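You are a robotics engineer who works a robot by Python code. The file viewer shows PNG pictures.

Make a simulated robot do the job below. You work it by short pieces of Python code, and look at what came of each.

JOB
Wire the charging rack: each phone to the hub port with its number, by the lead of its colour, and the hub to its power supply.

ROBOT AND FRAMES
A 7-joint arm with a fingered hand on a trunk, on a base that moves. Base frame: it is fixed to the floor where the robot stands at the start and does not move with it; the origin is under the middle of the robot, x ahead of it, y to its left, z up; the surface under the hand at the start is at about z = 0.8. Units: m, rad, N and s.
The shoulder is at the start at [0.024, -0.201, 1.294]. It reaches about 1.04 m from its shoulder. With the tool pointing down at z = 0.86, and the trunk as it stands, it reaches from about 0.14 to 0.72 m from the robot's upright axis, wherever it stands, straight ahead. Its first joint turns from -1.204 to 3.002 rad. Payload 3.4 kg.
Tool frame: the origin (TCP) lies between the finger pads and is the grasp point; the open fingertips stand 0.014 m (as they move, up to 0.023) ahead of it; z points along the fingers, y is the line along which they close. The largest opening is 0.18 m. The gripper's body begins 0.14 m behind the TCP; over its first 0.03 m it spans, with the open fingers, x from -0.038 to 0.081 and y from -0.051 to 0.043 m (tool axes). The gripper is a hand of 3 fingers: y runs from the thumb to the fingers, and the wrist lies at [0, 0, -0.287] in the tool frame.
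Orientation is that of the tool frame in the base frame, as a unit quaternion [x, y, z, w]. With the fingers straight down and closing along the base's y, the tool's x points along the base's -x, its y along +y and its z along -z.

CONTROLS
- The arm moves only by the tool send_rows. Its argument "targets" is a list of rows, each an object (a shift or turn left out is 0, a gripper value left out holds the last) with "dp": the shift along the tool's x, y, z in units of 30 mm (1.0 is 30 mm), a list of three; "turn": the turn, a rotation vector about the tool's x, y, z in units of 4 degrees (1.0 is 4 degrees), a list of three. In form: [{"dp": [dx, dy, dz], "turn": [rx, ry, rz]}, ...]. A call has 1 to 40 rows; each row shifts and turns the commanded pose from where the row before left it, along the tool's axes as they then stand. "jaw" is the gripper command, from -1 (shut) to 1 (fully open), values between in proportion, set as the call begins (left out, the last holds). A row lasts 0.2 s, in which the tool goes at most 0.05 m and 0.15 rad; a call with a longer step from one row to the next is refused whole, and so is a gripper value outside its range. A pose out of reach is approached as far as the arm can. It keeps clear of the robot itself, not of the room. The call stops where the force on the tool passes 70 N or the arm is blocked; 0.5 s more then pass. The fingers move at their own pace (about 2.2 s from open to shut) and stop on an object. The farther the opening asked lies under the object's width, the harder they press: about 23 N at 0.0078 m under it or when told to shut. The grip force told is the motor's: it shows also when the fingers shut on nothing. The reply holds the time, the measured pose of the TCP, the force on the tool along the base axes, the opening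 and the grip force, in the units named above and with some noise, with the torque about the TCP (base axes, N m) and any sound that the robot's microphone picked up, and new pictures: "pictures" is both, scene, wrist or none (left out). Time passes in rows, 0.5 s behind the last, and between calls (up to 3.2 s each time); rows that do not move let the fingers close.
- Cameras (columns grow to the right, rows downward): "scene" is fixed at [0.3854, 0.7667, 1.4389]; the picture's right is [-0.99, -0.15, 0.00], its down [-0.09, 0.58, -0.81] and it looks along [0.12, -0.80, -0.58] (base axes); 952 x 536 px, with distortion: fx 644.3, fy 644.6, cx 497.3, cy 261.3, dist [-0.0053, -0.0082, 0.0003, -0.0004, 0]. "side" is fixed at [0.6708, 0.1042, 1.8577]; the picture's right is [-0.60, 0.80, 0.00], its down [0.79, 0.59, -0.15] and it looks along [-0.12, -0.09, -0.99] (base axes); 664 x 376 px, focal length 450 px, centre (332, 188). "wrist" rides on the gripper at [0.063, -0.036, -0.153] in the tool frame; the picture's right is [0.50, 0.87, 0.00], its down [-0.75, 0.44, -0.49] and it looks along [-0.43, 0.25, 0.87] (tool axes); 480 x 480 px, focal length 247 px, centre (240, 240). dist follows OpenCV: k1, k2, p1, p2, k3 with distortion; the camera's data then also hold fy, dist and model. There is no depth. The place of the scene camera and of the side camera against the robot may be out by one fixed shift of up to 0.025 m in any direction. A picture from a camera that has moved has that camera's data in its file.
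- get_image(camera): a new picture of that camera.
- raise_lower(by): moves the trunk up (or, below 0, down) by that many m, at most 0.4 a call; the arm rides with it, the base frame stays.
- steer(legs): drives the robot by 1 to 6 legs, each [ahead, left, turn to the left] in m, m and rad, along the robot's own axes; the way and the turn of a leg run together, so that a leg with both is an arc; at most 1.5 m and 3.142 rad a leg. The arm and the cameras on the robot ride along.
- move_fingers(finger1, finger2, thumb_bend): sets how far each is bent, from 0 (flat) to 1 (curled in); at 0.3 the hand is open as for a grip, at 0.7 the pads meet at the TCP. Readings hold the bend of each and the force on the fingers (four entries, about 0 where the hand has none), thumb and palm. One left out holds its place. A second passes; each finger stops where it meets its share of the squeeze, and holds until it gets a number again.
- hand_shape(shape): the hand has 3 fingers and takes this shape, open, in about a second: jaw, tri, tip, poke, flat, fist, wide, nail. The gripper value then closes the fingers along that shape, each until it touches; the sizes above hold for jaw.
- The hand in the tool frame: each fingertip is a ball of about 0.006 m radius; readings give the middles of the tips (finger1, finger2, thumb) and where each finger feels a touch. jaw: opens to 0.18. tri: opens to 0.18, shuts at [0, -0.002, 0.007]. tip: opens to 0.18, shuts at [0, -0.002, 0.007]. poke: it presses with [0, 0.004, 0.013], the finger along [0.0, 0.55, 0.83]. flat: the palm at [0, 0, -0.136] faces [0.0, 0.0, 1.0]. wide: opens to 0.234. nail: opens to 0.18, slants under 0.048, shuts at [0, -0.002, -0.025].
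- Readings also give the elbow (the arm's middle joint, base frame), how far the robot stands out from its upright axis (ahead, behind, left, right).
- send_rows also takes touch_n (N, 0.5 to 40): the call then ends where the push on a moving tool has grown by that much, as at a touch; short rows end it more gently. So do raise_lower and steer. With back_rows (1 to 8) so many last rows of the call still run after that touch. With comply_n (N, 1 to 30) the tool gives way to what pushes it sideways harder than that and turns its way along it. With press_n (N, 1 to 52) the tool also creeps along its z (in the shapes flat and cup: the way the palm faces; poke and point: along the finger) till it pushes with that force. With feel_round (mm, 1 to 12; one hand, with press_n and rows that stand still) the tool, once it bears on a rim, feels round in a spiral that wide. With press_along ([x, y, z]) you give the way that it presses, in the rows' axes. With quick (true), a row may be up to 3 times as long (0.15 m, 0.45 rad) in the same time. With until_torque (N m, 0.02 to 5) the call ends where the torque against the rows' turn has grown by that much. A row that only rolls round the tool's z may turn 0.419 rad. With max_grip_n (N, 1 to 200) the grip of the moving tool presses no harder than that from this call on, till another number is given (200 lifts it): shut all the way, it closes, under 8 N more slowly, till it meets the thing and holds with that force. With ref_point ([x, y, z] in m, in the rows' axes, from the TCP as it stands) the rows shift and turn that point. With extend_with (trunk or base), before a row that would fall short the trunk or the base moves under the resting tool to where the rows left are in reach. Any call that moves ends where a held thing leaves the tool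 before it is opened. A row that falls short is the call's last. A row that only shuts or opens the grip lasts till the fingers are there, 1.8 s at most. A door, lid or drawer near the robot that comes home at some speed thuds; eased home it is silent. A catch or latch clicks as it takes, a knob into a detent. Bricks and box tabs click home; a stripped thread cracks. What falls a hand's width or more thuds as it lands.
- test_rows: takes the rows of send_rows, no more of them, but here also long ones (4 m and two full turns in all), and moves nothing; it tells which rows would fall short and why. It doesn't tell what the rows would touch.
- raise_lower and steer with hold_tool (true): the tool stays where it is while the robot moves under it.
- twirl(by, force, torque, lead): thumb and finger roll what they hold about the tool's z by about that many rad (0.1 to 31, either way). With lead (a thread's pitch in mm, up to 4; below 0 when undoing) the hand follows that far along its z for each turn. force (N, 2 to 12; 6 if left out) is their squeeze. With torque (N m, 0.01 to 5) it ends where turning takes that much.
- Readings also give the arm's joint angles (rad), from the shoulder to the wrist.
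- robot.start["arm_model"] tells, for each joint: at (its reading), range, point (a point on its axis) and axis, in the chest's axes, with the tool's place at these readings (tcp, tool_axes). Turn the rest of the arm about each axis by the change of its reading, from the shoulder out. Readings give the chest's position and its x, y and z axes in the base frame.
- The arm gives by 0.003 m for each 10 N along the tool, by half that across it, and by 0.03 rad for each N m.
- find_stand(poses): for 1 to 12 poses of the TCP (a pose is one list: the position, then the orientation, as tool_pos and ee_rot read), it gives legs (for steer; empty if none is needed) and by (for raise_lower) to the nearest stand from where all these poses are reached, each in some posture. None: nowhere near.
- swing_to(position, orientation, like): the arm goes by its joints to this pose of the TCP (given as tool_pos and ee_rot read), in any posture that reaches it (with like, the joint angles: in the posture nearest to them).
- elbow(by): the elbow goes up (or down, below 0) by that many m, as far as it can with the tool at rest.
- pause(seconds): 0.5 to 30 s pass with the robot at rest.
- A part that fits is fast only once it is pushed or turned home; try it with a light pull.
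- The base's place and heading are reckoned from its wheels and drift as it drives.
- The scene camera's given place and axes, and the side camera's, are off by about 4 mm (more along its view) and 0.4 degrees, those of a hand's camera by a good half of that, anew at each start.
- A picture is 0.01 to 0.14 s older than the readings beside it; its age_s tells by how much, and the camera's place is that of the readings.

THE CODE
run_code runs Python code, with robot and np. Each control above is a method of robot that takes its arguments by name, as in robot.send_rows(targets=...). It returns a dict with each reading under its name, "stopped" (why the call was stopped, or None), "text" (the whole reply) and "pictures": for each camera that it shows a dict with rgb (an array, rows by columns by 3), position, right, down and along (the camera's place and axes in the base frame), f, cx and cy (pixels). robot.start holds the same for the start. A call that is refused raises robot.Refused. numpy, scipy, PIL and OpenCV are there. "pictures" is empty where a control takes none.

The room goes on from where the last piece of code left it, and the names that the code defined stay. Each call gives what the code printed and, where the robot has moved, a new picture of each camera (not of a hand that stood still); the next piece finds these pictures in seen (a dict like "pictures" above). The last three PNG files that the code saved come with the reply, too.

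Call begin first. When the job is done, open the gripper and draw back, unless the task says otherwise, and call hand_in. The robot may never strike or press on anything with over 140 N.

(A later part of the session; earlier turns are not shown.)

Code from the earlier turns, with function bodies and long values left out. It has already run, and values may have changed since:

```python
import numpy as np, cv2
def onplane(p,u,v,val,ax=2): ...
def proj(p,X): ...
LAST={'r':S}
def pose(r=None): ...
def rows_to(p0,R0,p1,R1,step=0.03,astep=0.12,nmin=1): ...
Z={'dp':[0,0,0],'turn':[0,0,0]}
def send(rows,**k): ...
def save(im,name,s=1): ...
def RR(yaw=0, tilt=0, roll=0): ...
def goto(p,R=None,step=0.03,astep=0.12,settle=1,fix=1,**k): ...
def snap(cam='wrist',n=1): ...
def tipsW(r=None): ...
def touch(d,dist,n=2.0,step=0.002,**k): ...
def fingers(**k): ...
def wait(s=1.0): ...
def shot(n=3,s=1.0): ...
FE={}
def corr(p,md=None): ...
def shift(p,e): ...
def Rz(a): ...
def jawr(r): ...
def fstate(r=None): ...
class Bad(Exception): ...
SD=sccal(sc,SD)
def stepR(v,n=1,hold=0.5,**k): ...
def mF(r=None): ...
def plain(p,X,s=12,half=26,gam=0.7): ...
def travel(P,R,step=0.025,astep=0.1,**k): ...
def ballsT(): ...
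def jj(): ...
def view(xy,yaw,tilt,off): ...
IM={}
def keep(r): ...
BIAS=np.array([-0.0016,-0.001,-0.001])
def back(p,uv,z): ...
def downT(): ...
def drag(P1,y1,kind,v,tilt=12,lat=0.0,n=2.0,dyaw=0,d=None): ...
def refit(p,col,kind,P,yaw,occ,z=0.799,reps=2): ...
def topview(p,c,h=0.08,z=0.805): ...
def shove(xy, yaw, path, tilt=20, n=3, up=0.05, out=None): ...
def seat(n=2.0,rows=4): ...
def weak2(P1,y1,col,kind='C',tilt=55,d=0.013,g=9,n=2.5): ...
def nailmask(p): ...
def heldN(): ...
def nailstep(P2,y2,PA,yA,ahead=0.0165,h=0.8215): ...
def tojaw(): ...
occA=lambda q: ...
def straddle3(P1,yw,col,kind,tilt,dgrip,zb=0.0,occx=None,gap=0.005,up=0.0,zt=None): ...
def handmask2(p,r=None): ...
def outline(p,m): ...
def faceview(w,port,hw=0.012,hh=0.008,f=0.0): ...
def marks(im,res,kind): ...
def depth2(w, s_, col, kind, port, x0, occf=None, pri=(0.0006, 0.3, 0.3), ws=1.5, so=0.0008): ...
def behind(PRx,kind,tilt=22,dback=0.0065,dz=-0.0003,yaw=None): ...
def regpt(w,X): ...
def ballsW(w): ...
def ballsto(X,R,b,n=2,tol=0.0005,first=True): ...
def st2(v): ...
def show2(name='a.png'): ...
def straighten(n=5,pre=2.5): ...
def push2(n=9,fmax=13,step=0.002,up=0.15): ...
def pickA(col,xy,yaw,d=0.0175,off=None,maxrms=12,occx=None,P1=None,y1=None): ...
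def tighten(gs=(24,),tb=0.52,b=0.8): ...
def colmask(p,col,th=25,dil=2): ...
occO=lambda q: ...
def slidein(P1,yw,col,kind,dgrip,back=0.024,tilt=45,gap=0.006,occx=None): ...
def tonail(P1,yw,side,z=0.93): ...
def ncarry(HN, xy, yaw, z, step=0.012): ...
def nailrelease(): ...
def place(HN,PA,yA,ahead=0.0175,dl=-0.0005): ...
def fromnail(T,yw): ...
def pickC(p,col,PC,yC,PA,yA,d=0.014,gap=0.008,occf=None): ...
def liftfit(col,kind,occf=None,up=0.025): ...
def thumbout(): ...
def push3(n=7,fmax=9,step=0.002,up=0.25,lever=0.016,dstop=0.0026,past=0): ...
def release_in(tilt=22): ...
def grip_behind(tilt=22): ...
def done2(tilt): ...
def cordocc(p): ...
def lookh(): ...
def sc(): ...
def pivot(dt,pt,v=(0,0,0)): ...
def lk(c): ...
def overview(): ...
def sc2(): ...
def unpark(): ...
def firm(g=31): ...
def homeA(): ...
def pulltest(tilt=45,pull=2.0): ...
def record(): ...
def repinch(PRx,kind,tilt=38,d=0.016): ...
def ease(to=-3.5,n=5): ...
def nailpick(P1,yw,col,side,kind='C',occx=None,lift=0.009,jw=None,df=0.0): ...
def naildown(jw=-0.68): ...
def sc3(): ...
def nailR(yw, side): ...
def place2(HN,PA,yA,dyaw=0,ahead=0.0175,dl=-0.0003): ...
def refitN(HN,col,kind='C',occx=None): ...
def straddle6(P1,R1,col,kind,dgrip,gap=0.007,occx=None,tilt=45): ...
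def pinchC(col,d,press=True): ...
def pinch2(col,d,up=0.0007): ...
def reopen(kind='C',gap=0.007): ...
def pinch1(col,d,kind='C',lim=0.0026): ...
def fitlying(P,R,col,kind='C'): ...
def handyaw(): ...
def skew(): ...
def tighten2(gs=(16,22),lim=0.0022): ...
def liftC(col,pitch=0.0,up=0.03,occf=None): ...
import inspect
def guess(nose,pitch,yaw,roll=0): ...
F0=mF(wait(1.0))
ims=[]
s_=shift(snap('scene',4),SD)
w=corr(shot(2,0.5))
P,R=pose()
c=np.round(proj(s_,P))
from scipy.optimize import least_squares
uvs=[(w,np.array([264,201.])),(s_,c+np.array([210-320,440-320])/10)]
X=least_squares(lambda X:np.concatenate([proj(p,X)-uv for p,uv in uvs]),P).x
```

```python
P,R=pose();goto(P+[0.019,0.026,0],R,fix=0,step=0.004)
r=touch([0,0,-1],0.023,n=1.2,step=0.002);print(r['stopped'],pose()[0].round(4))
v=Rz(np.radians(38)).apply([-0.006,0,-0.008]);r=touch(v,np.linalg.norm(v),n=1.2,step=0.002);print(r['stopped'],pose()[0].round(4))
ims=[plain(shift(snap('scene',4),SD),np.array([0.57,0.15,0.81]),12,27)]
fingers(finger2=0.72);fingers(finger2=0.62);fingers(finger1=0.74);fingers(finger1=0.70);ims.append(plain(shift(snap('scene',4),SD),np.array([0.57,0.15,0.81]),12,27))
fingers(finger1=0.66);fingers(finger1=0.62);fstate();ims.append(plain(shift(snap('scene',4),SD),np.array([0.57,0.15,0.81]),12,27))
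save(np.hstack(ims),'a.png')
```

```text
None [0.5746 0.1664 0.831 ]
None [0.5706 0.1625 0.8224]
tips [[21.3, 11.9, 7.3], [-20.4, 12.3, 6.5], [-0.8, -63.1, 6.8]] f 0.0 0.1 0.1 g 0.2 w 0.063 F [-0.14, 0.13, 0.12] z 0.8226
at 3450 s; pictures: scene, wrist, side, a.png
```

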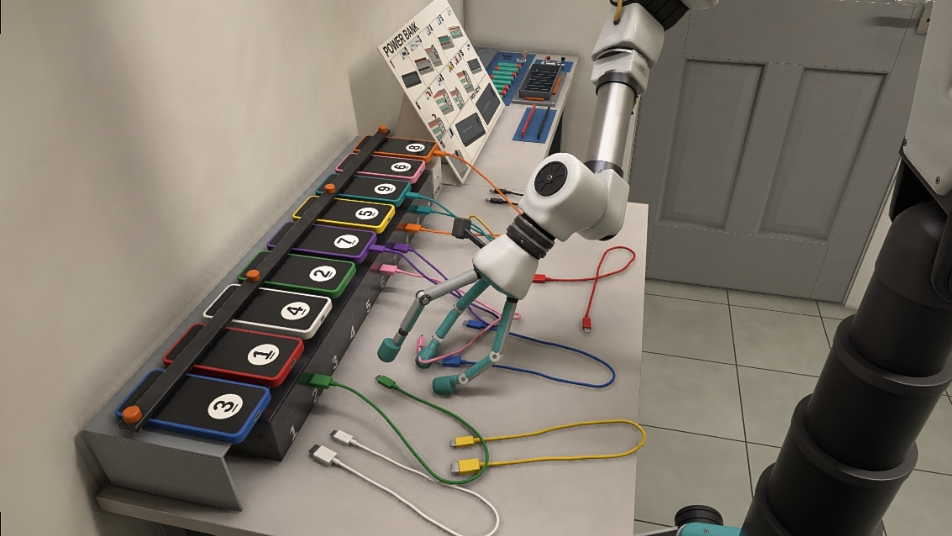

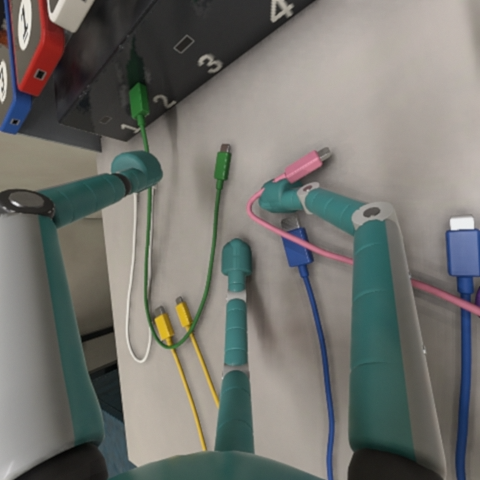

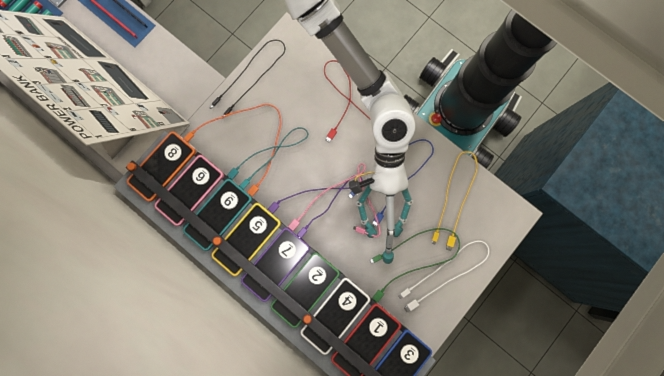

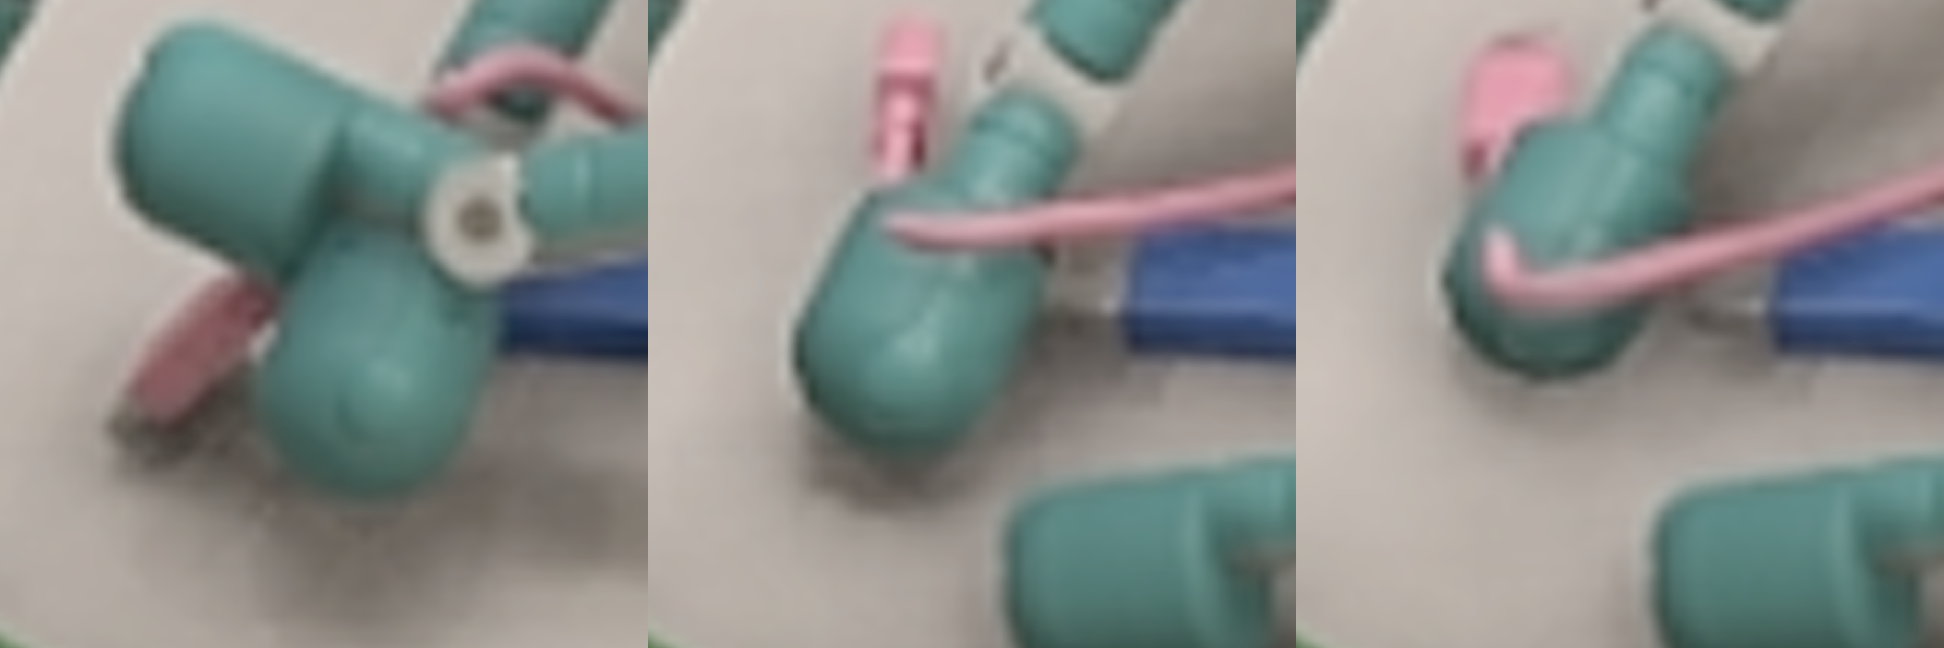

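```python
ims=[];c0=np.array([0.57,0.14,0.81])
stepR([0,0,0.004],hold=0);fingers(finger1=0.58);stepR([0,0,0.004],hold=0);fingers(finger1=0.54);fstate();print(tipsW().round(4));ims.append(plain(shift(snap('scene',4),SD),c0,10,32))
stepR([0,0,0.004],hold=0);fingers(finger1=0.50);fstate();print(tipsW().round(4));ims.append(plain(shift(snap('scene',4),SD),c0,10,32))
save(np.hstack(ims),'a.png')
```

```text
tips [[36.3, 20.9, 6.4], [-20.4, 12.3, 6.5], [-0.8, -63.1, 6.8]] f 0.0 0.0 0.0 g 0.1 w 0.0762 F [0.14, 0.09, 0.08] z 0.8302
[[0.5841 0.1286 0.8109]
 [0.5538 0.1769 0.8169]
 [0.6081 0.1949 0.8698]]
tips [[44.6, 25.7, 7.7], [-20.4, 12.3, 6.5], [-0.8, -63.1, 6.8]] f 0.0 0.0 0.0 g 0.1 w 0.0839 F [-0.03, 0.04, 0.19] z 0.834
[[0.5877 0.1203 0.8104]
 [0.5542 0.1766 0.8207]
 [0.6085 0.1946 0.8736]]
at 3455 s; pictures: scene, wrist, side, a.png
```

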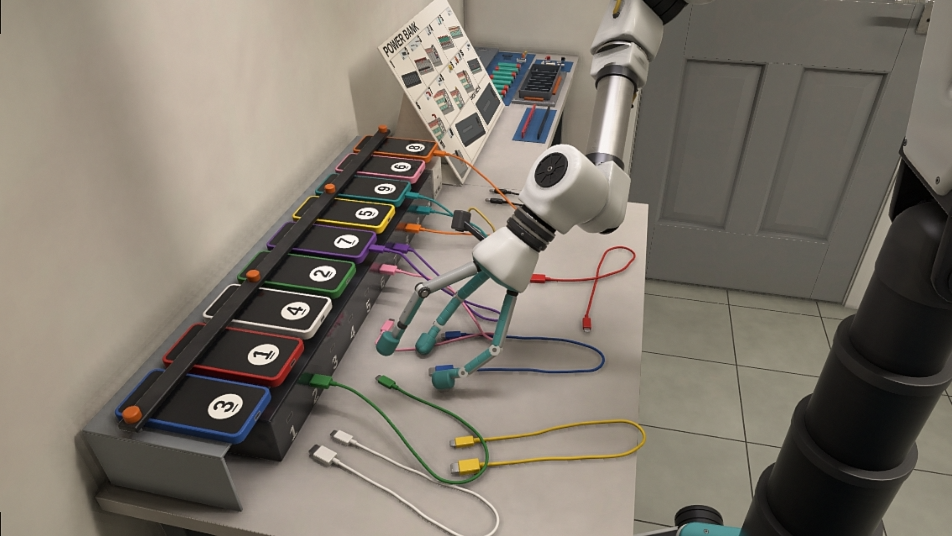

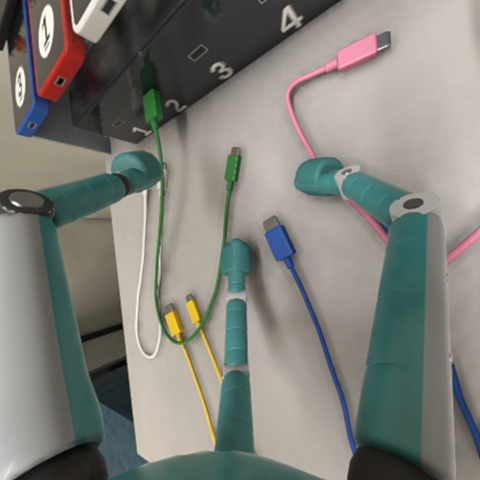

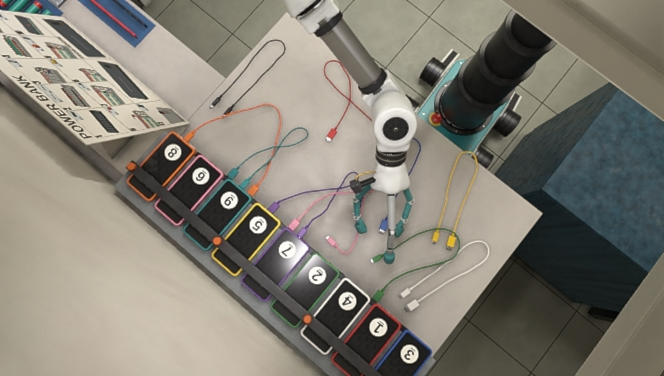

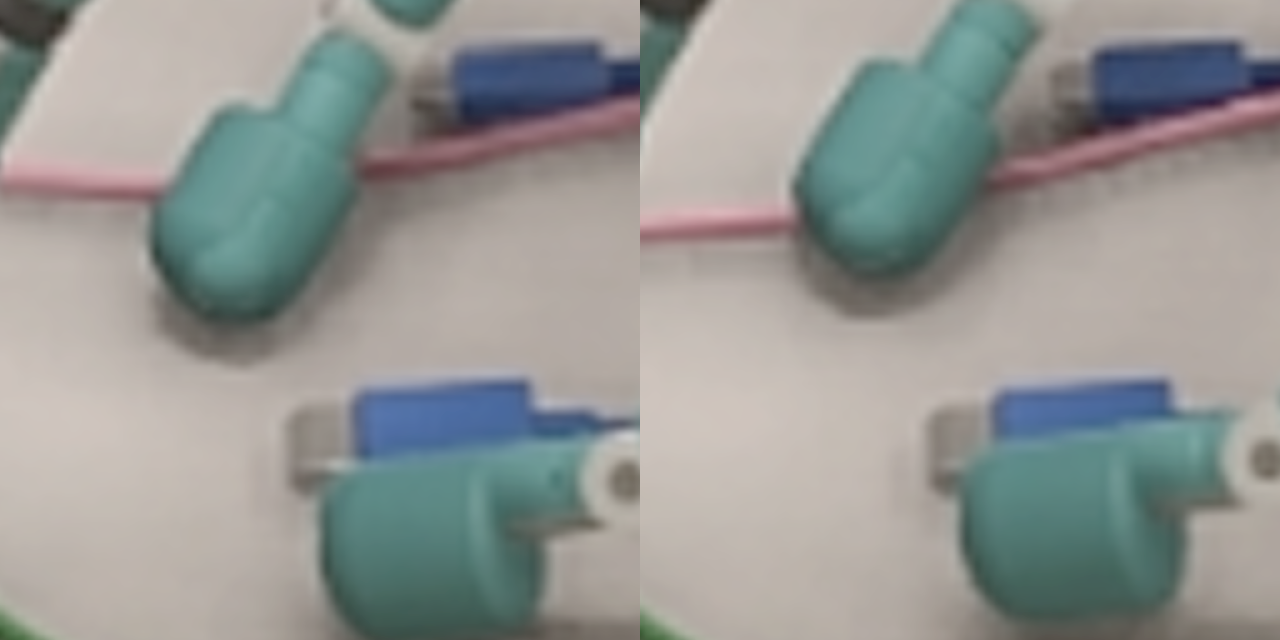

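```python
P,R=pose();goto(P+[0,0,0.03],R,fix=0,step=0.006);send([Z]*6,jaw=jawr(0.021),max_grip_n=20)
travel([0.52,0.03,0.93],RR(0,35,-90),step=0.015)
w=corr(shot(3,0.6));s_=shift(snap('scene',5),SD)
save(plain(s_,np.array([0.56,0.06,0.82]),6,110),'a.png'); save(topview(w,np.array([0.56,0.07]),0.13,0.803),'b.png')
```

```text
at 3462 s; pictures: scene, wrist, side, a.png, b.png
```

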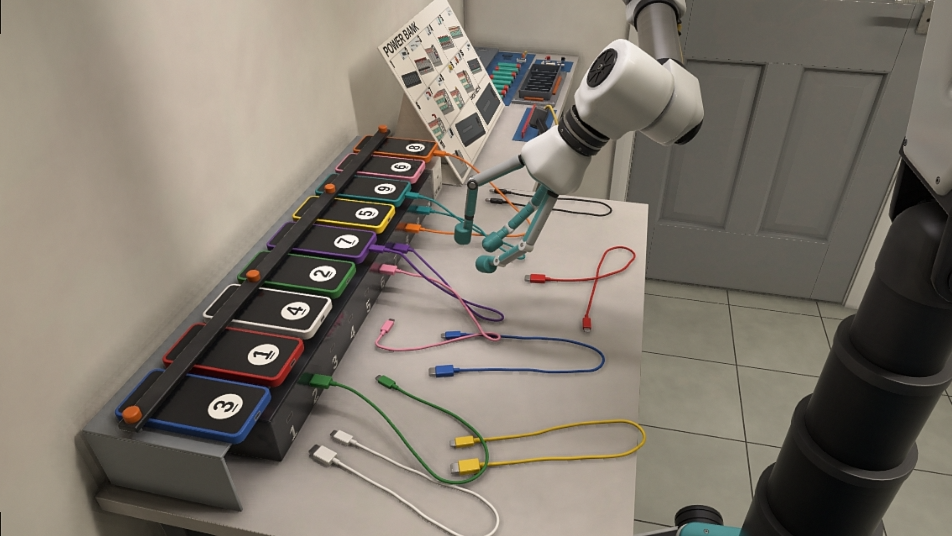

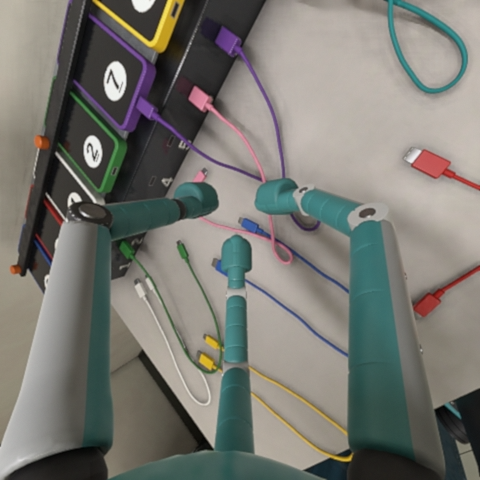

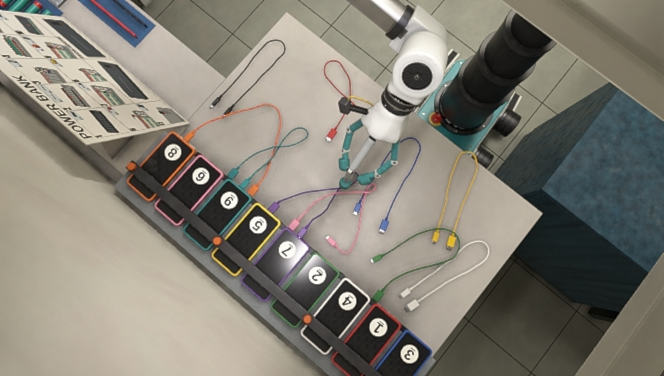

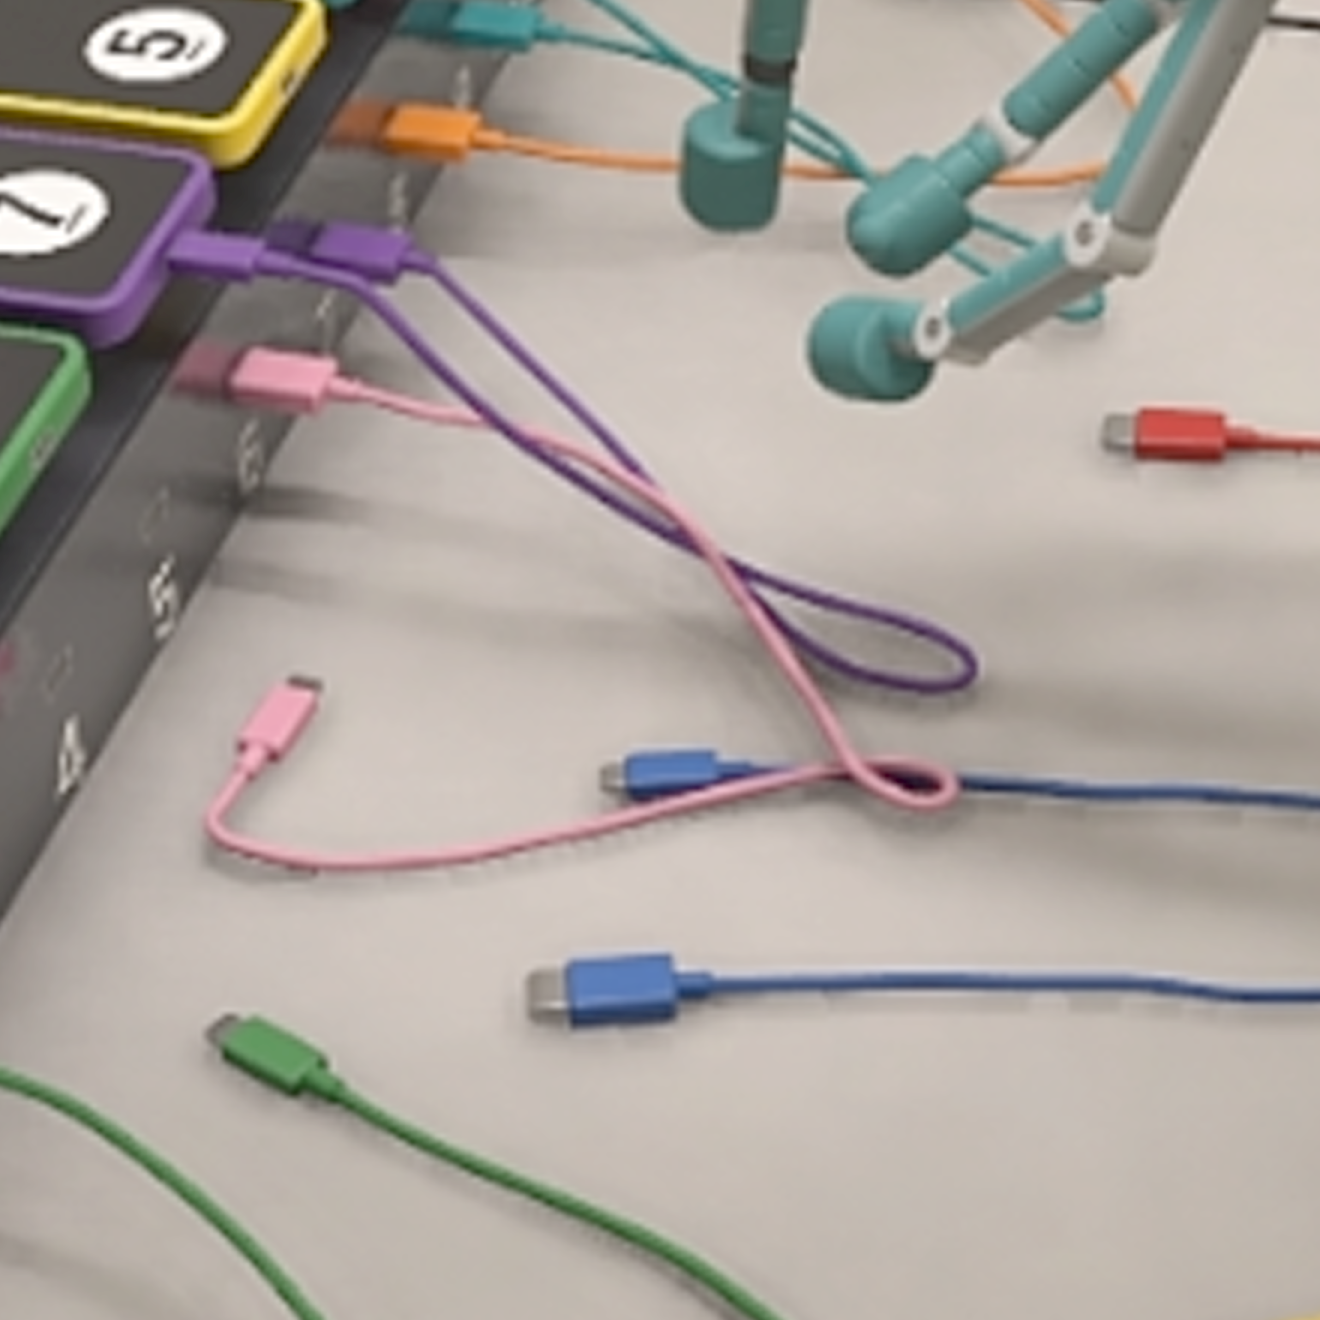

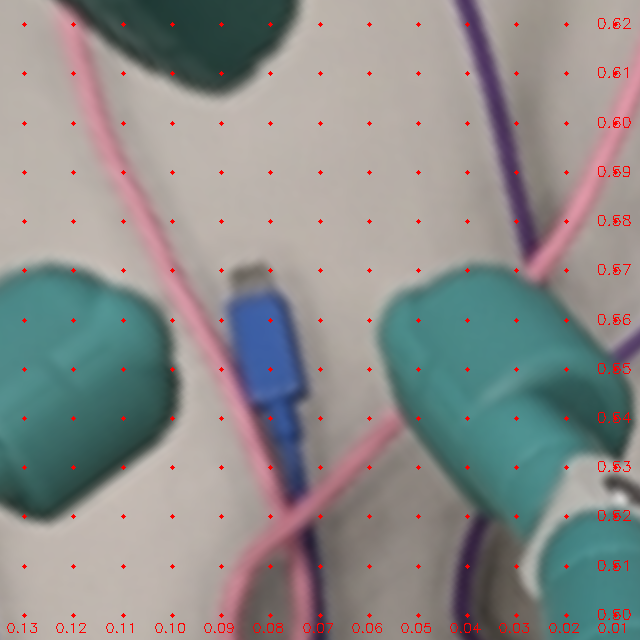

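```python
print({k:FE[k].round(4) for k in ['h4','h5','pgreen','ppurple']})
p=view((0.645,0.075),0,45,(-0.05,0.06,0.06));s_=shift(snap('scene',4),SD)
save(np.hstack([topview(p,np.array([0.635,0.09]),0.11,0.803),cv2.resize(p['rgb'],(640,640))]),'a.png')
```

```text
{'h4': array([0.6918, 0.1088, 0.839 ]), 'h5': array([0.6884, 0.0489, 0.839 ]), 'pgreen': array([0.6912, 0.0989, 0.897 ]), 'ppurple': array([0.6867, 0.0191, 0.897 ])}
at 3465 s; pictures: scene, wrist, side, a.png
```

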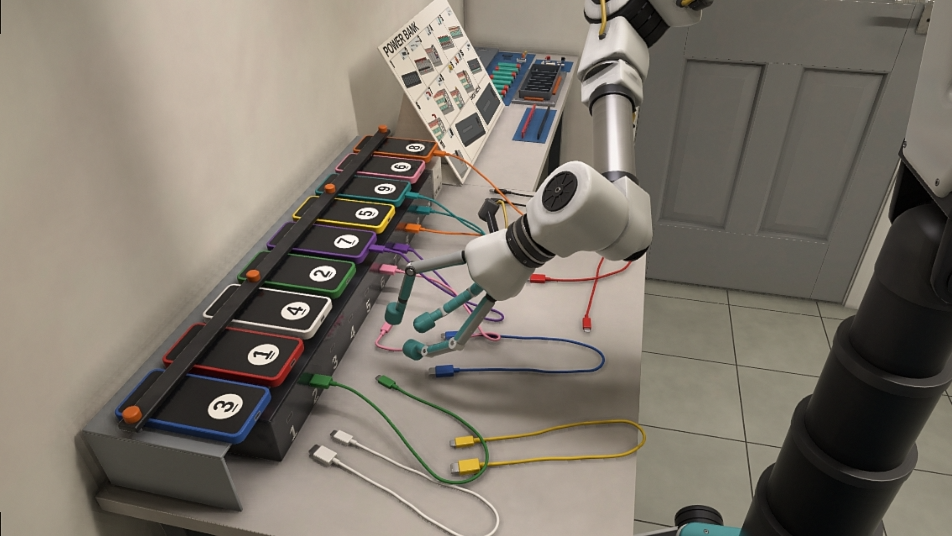

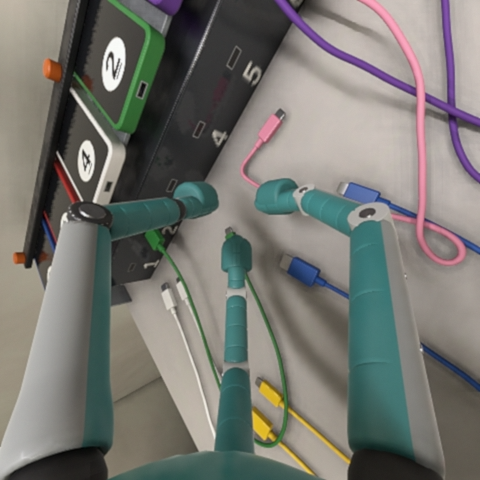

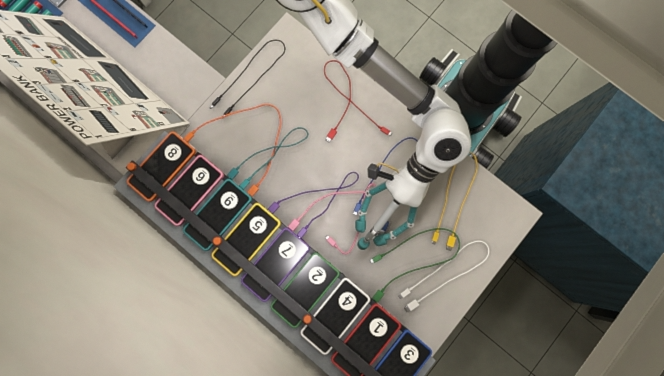

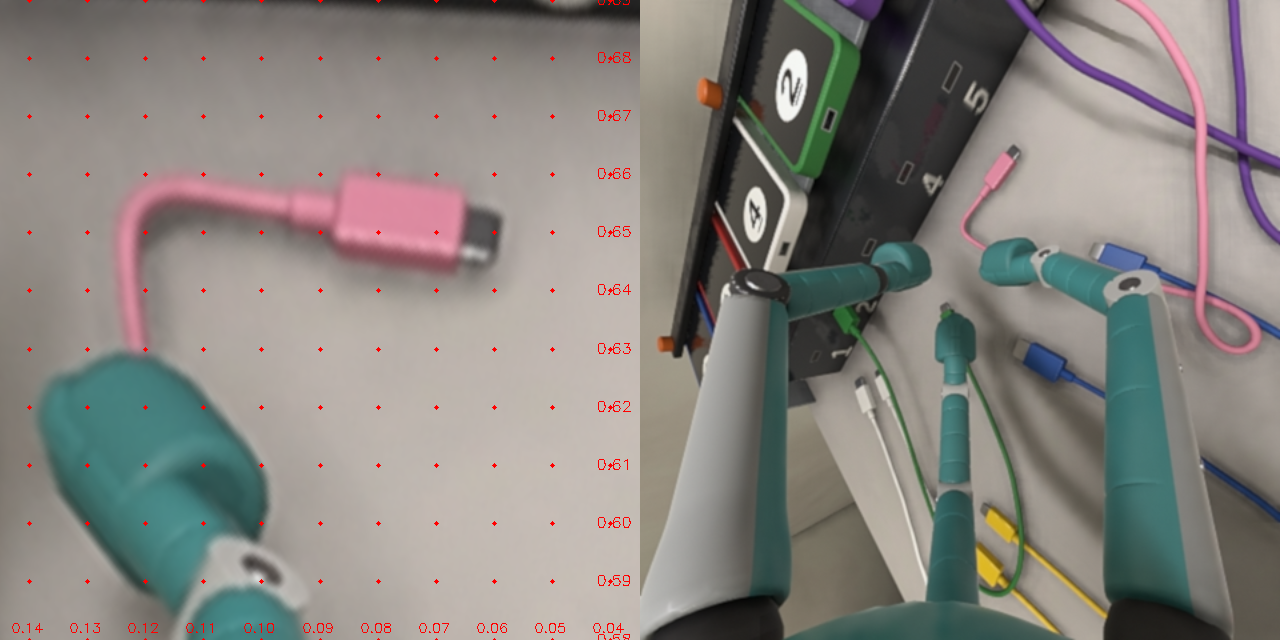

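```python
def pressdrag(xy,yaw,v,ztop,tilt=40,pn=2.5,dyaw=0):
    R=RR(yaw,tilt,-90);send([Z]*5,jaw=-1,max_grip_n=10);wait(0.5);b=ballsT()+BIAS*0.6;G=np.r_[xy,ztop+0.008]
    travel(G+[-0.01,0,0.035]-R.apply(b),R,step=0.012);travel(G+[0,0,0.008]-R.apply(b),R,step=0.006,touch_n=2)
    r=touch([0,0,-1],0.016,n=1.5,step=0.0012);print('down',r['stopped'] is not None,tipsW().round(4),LAST['r']['finger forces'])
    IM['d0']=plain(shift(snap('scene',3),SD),G,10,32)
    if abs(tipsW()[:2,2].min()-G[2])>0.003: raise Bad('wrong height')
    P,R=pose();R2=Rz(np.radians(dyaw))*R;P2=P+R.apply(b)+np.r_[v,0]-R2.apply(b)
    r=keep(robot.send_rows(targets=rows_to(P,R,P2,R2,0.003,0.03),press_n=pn,press_along=downT()));print(r['stopped'],r['force'],tipsW()[:2].round(4))
    P,R=pose();goto(P+[0,0,0.008],R,fix=0,step=0.003);P,R=pose();goto(P+[-0.02,0,0.04],R,fix=0,step=0.012,jaw=jawr(0.021),max_grip_n=20)
pressdrag((0.652,0.076),-3,(-0.05,0.033),0.8052)
p=view((0.603,0.105),0,45,(-0.05,0.07,0.06))
save(np.hstack([IM['d0'],topview(p,np.array([0.60,0.12]),0.11,0.803),plain(shift(snap('scene',3),SD),np.array([0.56,0.1,0.8]),4,80)]),'a.png')
```

```text
down True [[0.6508 0.0686 0.8134]
 [0.6507 0.0783 0.8138]
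 [0.6565 0.0741 0.8173]] [0.0, 0.1, 0.1, 0.0, 0.1, 0.1]
None [1.0, 0.4, 2.0] [[0.601  0.1019 0.8068]
 [0.6009 0.1108 0.8072]]
at 3483 s; pictures: scene, wrist, side, a.png
```

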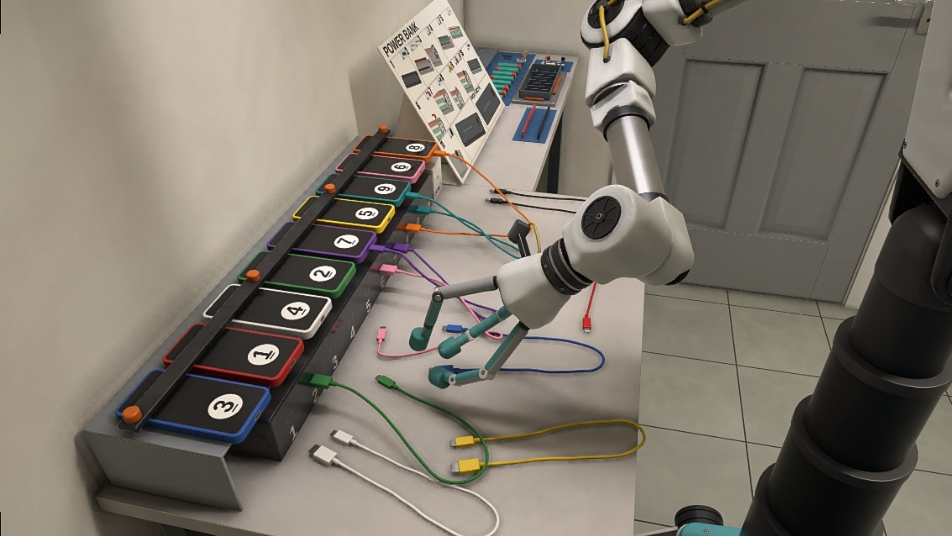

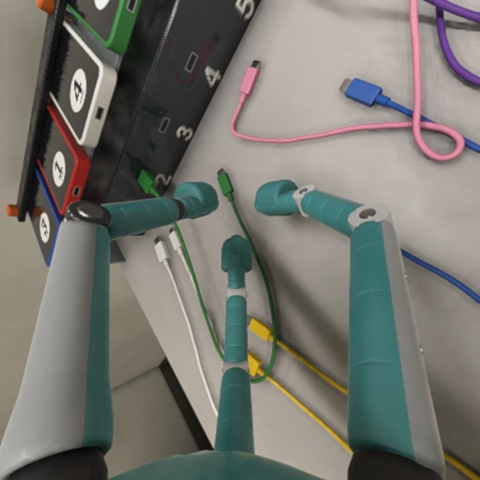

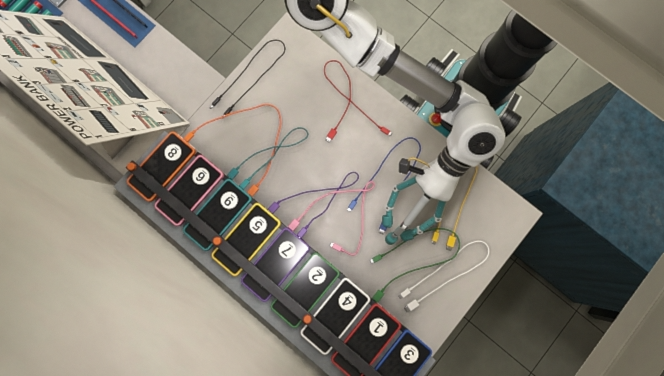

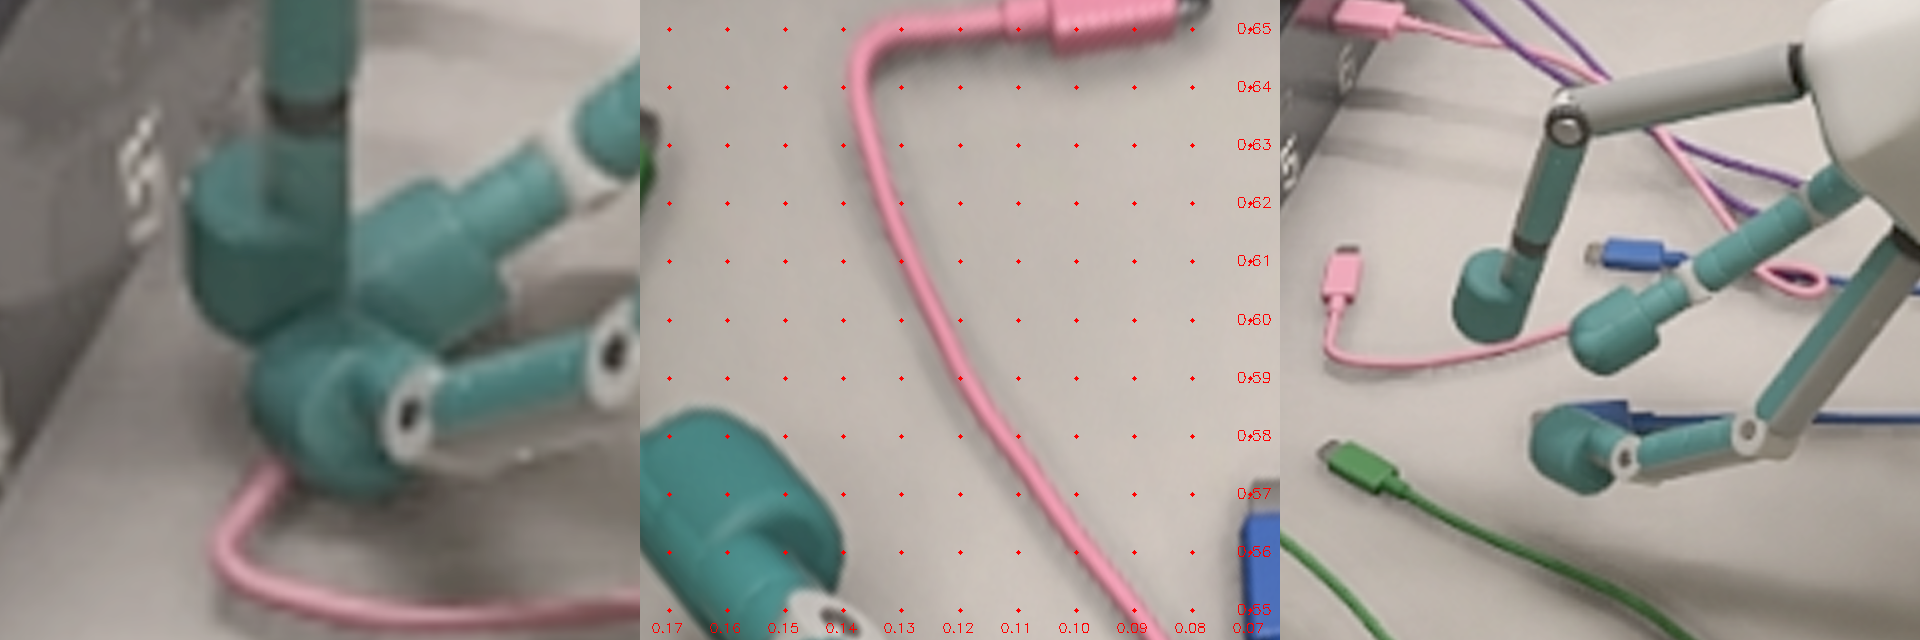

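```python
shove((0.6635,0.120),-3,[(-0.052,0.018)],tilt=40,n=3,up=0.045)
p=view((0.60,0.11),0,45,(-0.05,0.07,0.06))
save(np.hstack([topview(p,np.array([0.60,0.12]),0.11,0.803),plain(shift(snap('scene',3),SD),np.array([0.56,0.1,0.8]),4,80)]),'a.png')
```

```text
down True [0.8082 0.8072 0.8123]
None [0.7, -1.0, 1.1] [0.8091 0.8088 0.8132]
at 3498 s; pictures: scene, wrist, side, a.png
```

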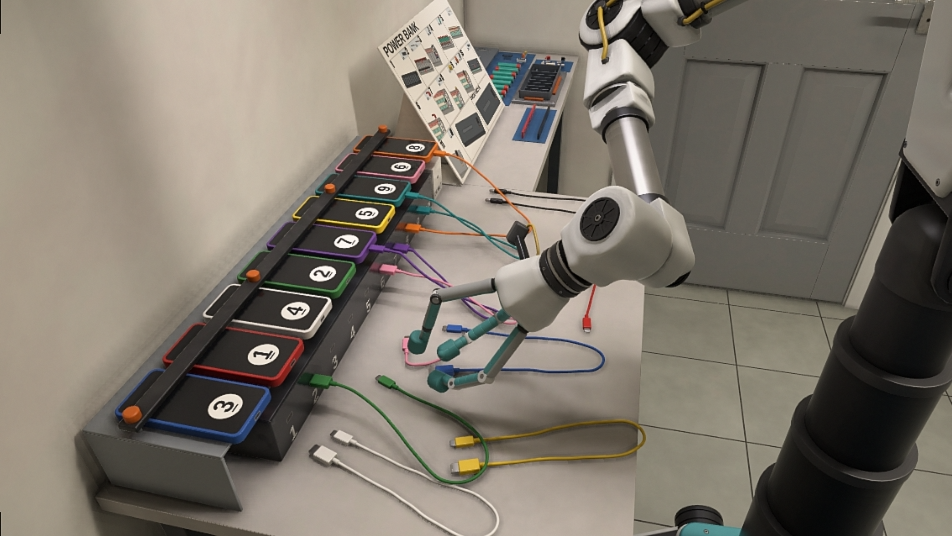

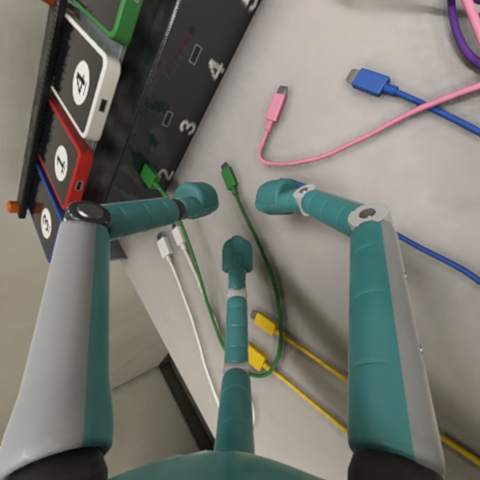

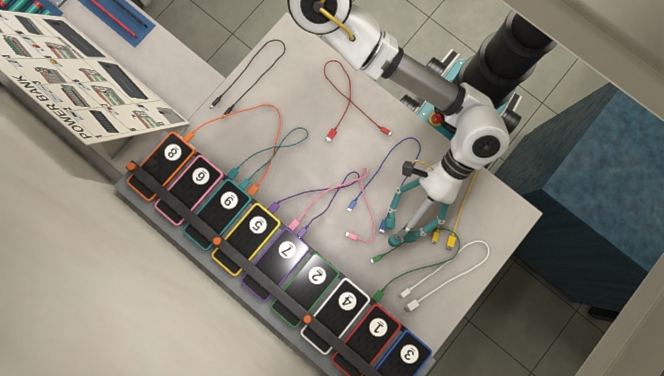

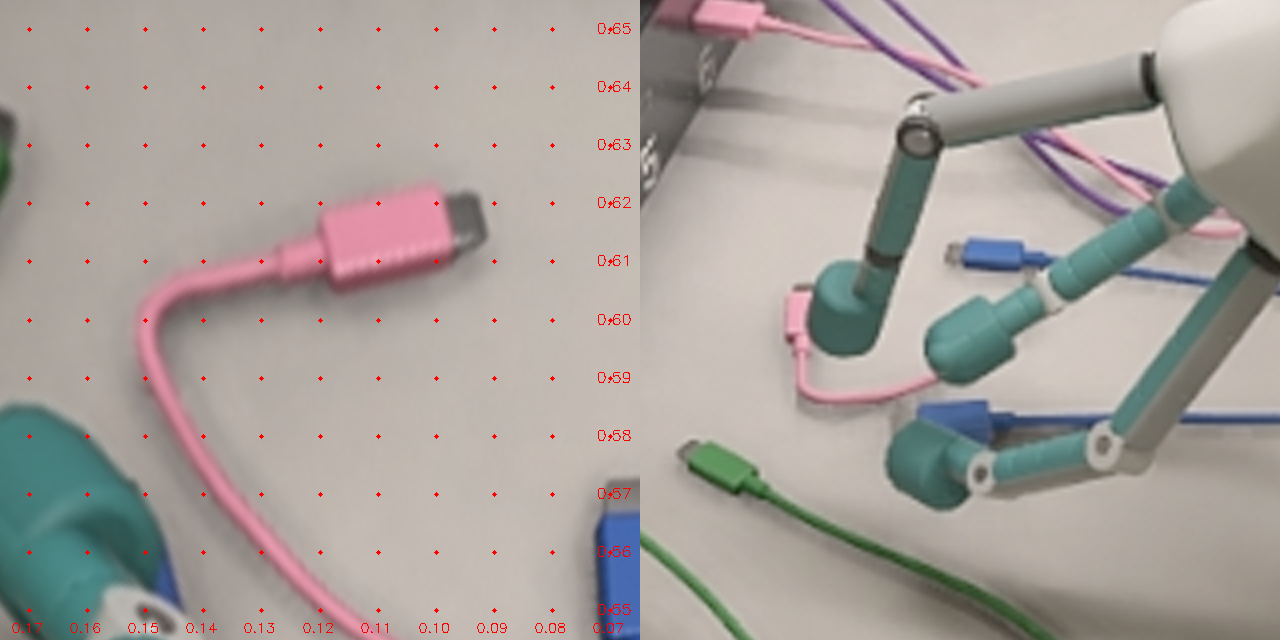

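```python
s_=shift(snap('scene',4),SD);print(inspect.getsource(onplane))
for uv in [(603,357),(585,345),(585,369),(443,371),(453,328)]: print(uv,onplane(s_,np.array(uv,float),0.802).round(4))
print(onplane(s_,np.array([640,370.]),0.7997).round(3))
```

```text
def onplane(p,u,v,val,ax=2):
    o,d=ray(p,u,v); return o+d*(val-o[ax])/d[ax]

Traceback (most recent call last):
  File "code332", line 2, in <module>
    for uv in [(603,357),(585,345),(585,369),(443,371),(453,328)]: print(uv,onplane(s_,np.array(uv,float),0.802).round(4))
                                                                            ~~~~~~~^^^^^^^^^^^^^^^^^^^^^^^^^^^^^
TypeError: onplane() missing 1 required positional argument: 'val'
at 3498 s; pictures: none, as the robot has not moved
```

```python
for uv in [(603,357),(585,345),(585,369),(443,371),(453,328)]: print(uv,onplane(s_,*uv,0.802).round(4))
print(onplane(s_,640,370,0.7997).round(3))
```

```text
(603, 357) [0.3419 0.0903 0.802 ]
(585, 345) [0.3673 0.0701 0.802 ]
(585, 369) [0.3653 0.1174 0.802 ]
(443, 371) [0.5523 0.1516 0.802 ]
(453, 328) [0.5572 0.0649 0.802 ]
[0.292 0.105 0.8  ]
at 3498 s; pictures: none, as the robot has not moved
```

```python
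travel([0.42,0.09,0.88],RR(0,20,-90),step=0.02)
shove((0.368,0.094),0,[(-0.056,0.004)],tilt=12,n=3,up=0.05);jj()
travel([0.56,0.11,0.88],RR(0,35,-90),step=0.02)
shove((0.628,0.120),5,[(-0.032,0.014)],tilt=35,n=3,up=0.045)
p=view((0.58,0.125),0,45,(-0.05,0.07,0.06))
save(np.hstack([topview(p,np.array([0.57,0.125]),0.12,0.803),plain(shift(snap('scene',3),SD),np.array([0.52,0.1,0.8]),4,80)]),'a.png')
```

```text
down True [0.8079 0.8091 0.8106]
None [1.4, 0.5, 3.2] [0.8076 0.8098 0.8103]
q [0.98, 0.66, -2.0, 2.48, 0.48, -1.6, -1.19] elbow [0.3, -0.26, 1.18]
down True [0.8124 0.812  0.8161]
Traceback (most recent call last):
  File "code334", line 4, in <module>
    shove((0.628,0.120),5,[(-0.032,0.014)],tilt=35,n=3,up=0.045)
    ~~~~~^^^^^^^^^^^^^^^^^^^^^^^^^^^^^^^^^^^^^^^^^^^^^^^^^^^^^^^
  File "code153", line 8, in shove
    P,R=pose();goto(P+[0,0,0.03],R,fix=0,step=0.01);raise Bad('touched high')
                                                    ^^^^^^^^^^^^^^^^^^^^^^^^^
Bad: touched high
at 3524 s; pictures: scene, wrist, side
```

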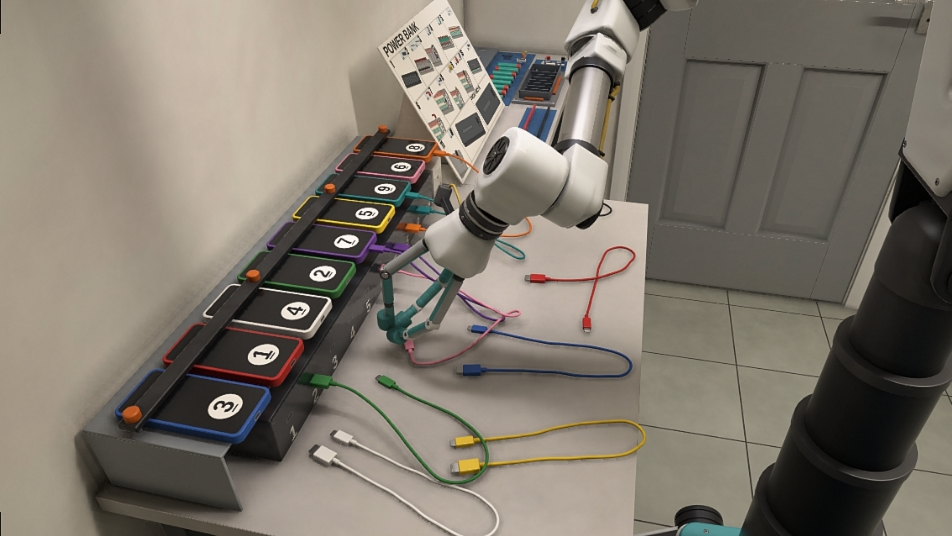

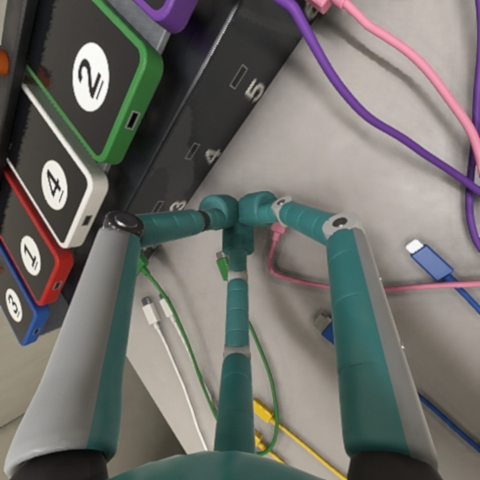

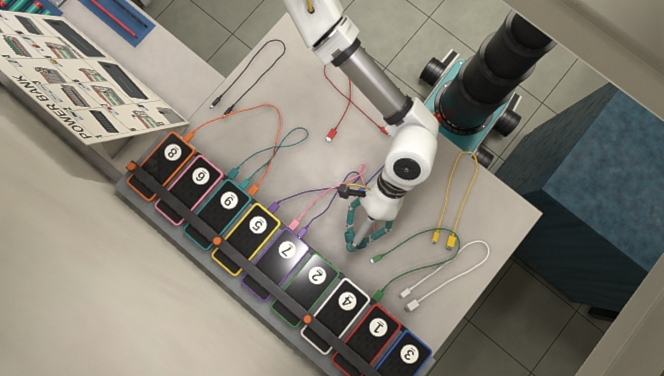

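```python
shove((0.638,0.121),5,[(-0.036,0.016)],tilt=35,n=3,up=0.045)
p=view((0.58,0.125),0,45,(-0.05,0.07,0.06))
save(np.hstack([topview(p,np.array([0.57,0.125]),0.12,0.803),plain(shift(snap('scene',3),SD),np.array([0.52,0.1,0.8]),4,80)]),'a.png')
```

```text
down True [0.8063 0.8073 0.8112]
None [0.9, -0.1, 0.3] [0.8073 0.8082 0.8122]
at 3538 s; pictures: scene, wrist, side, a.png
```

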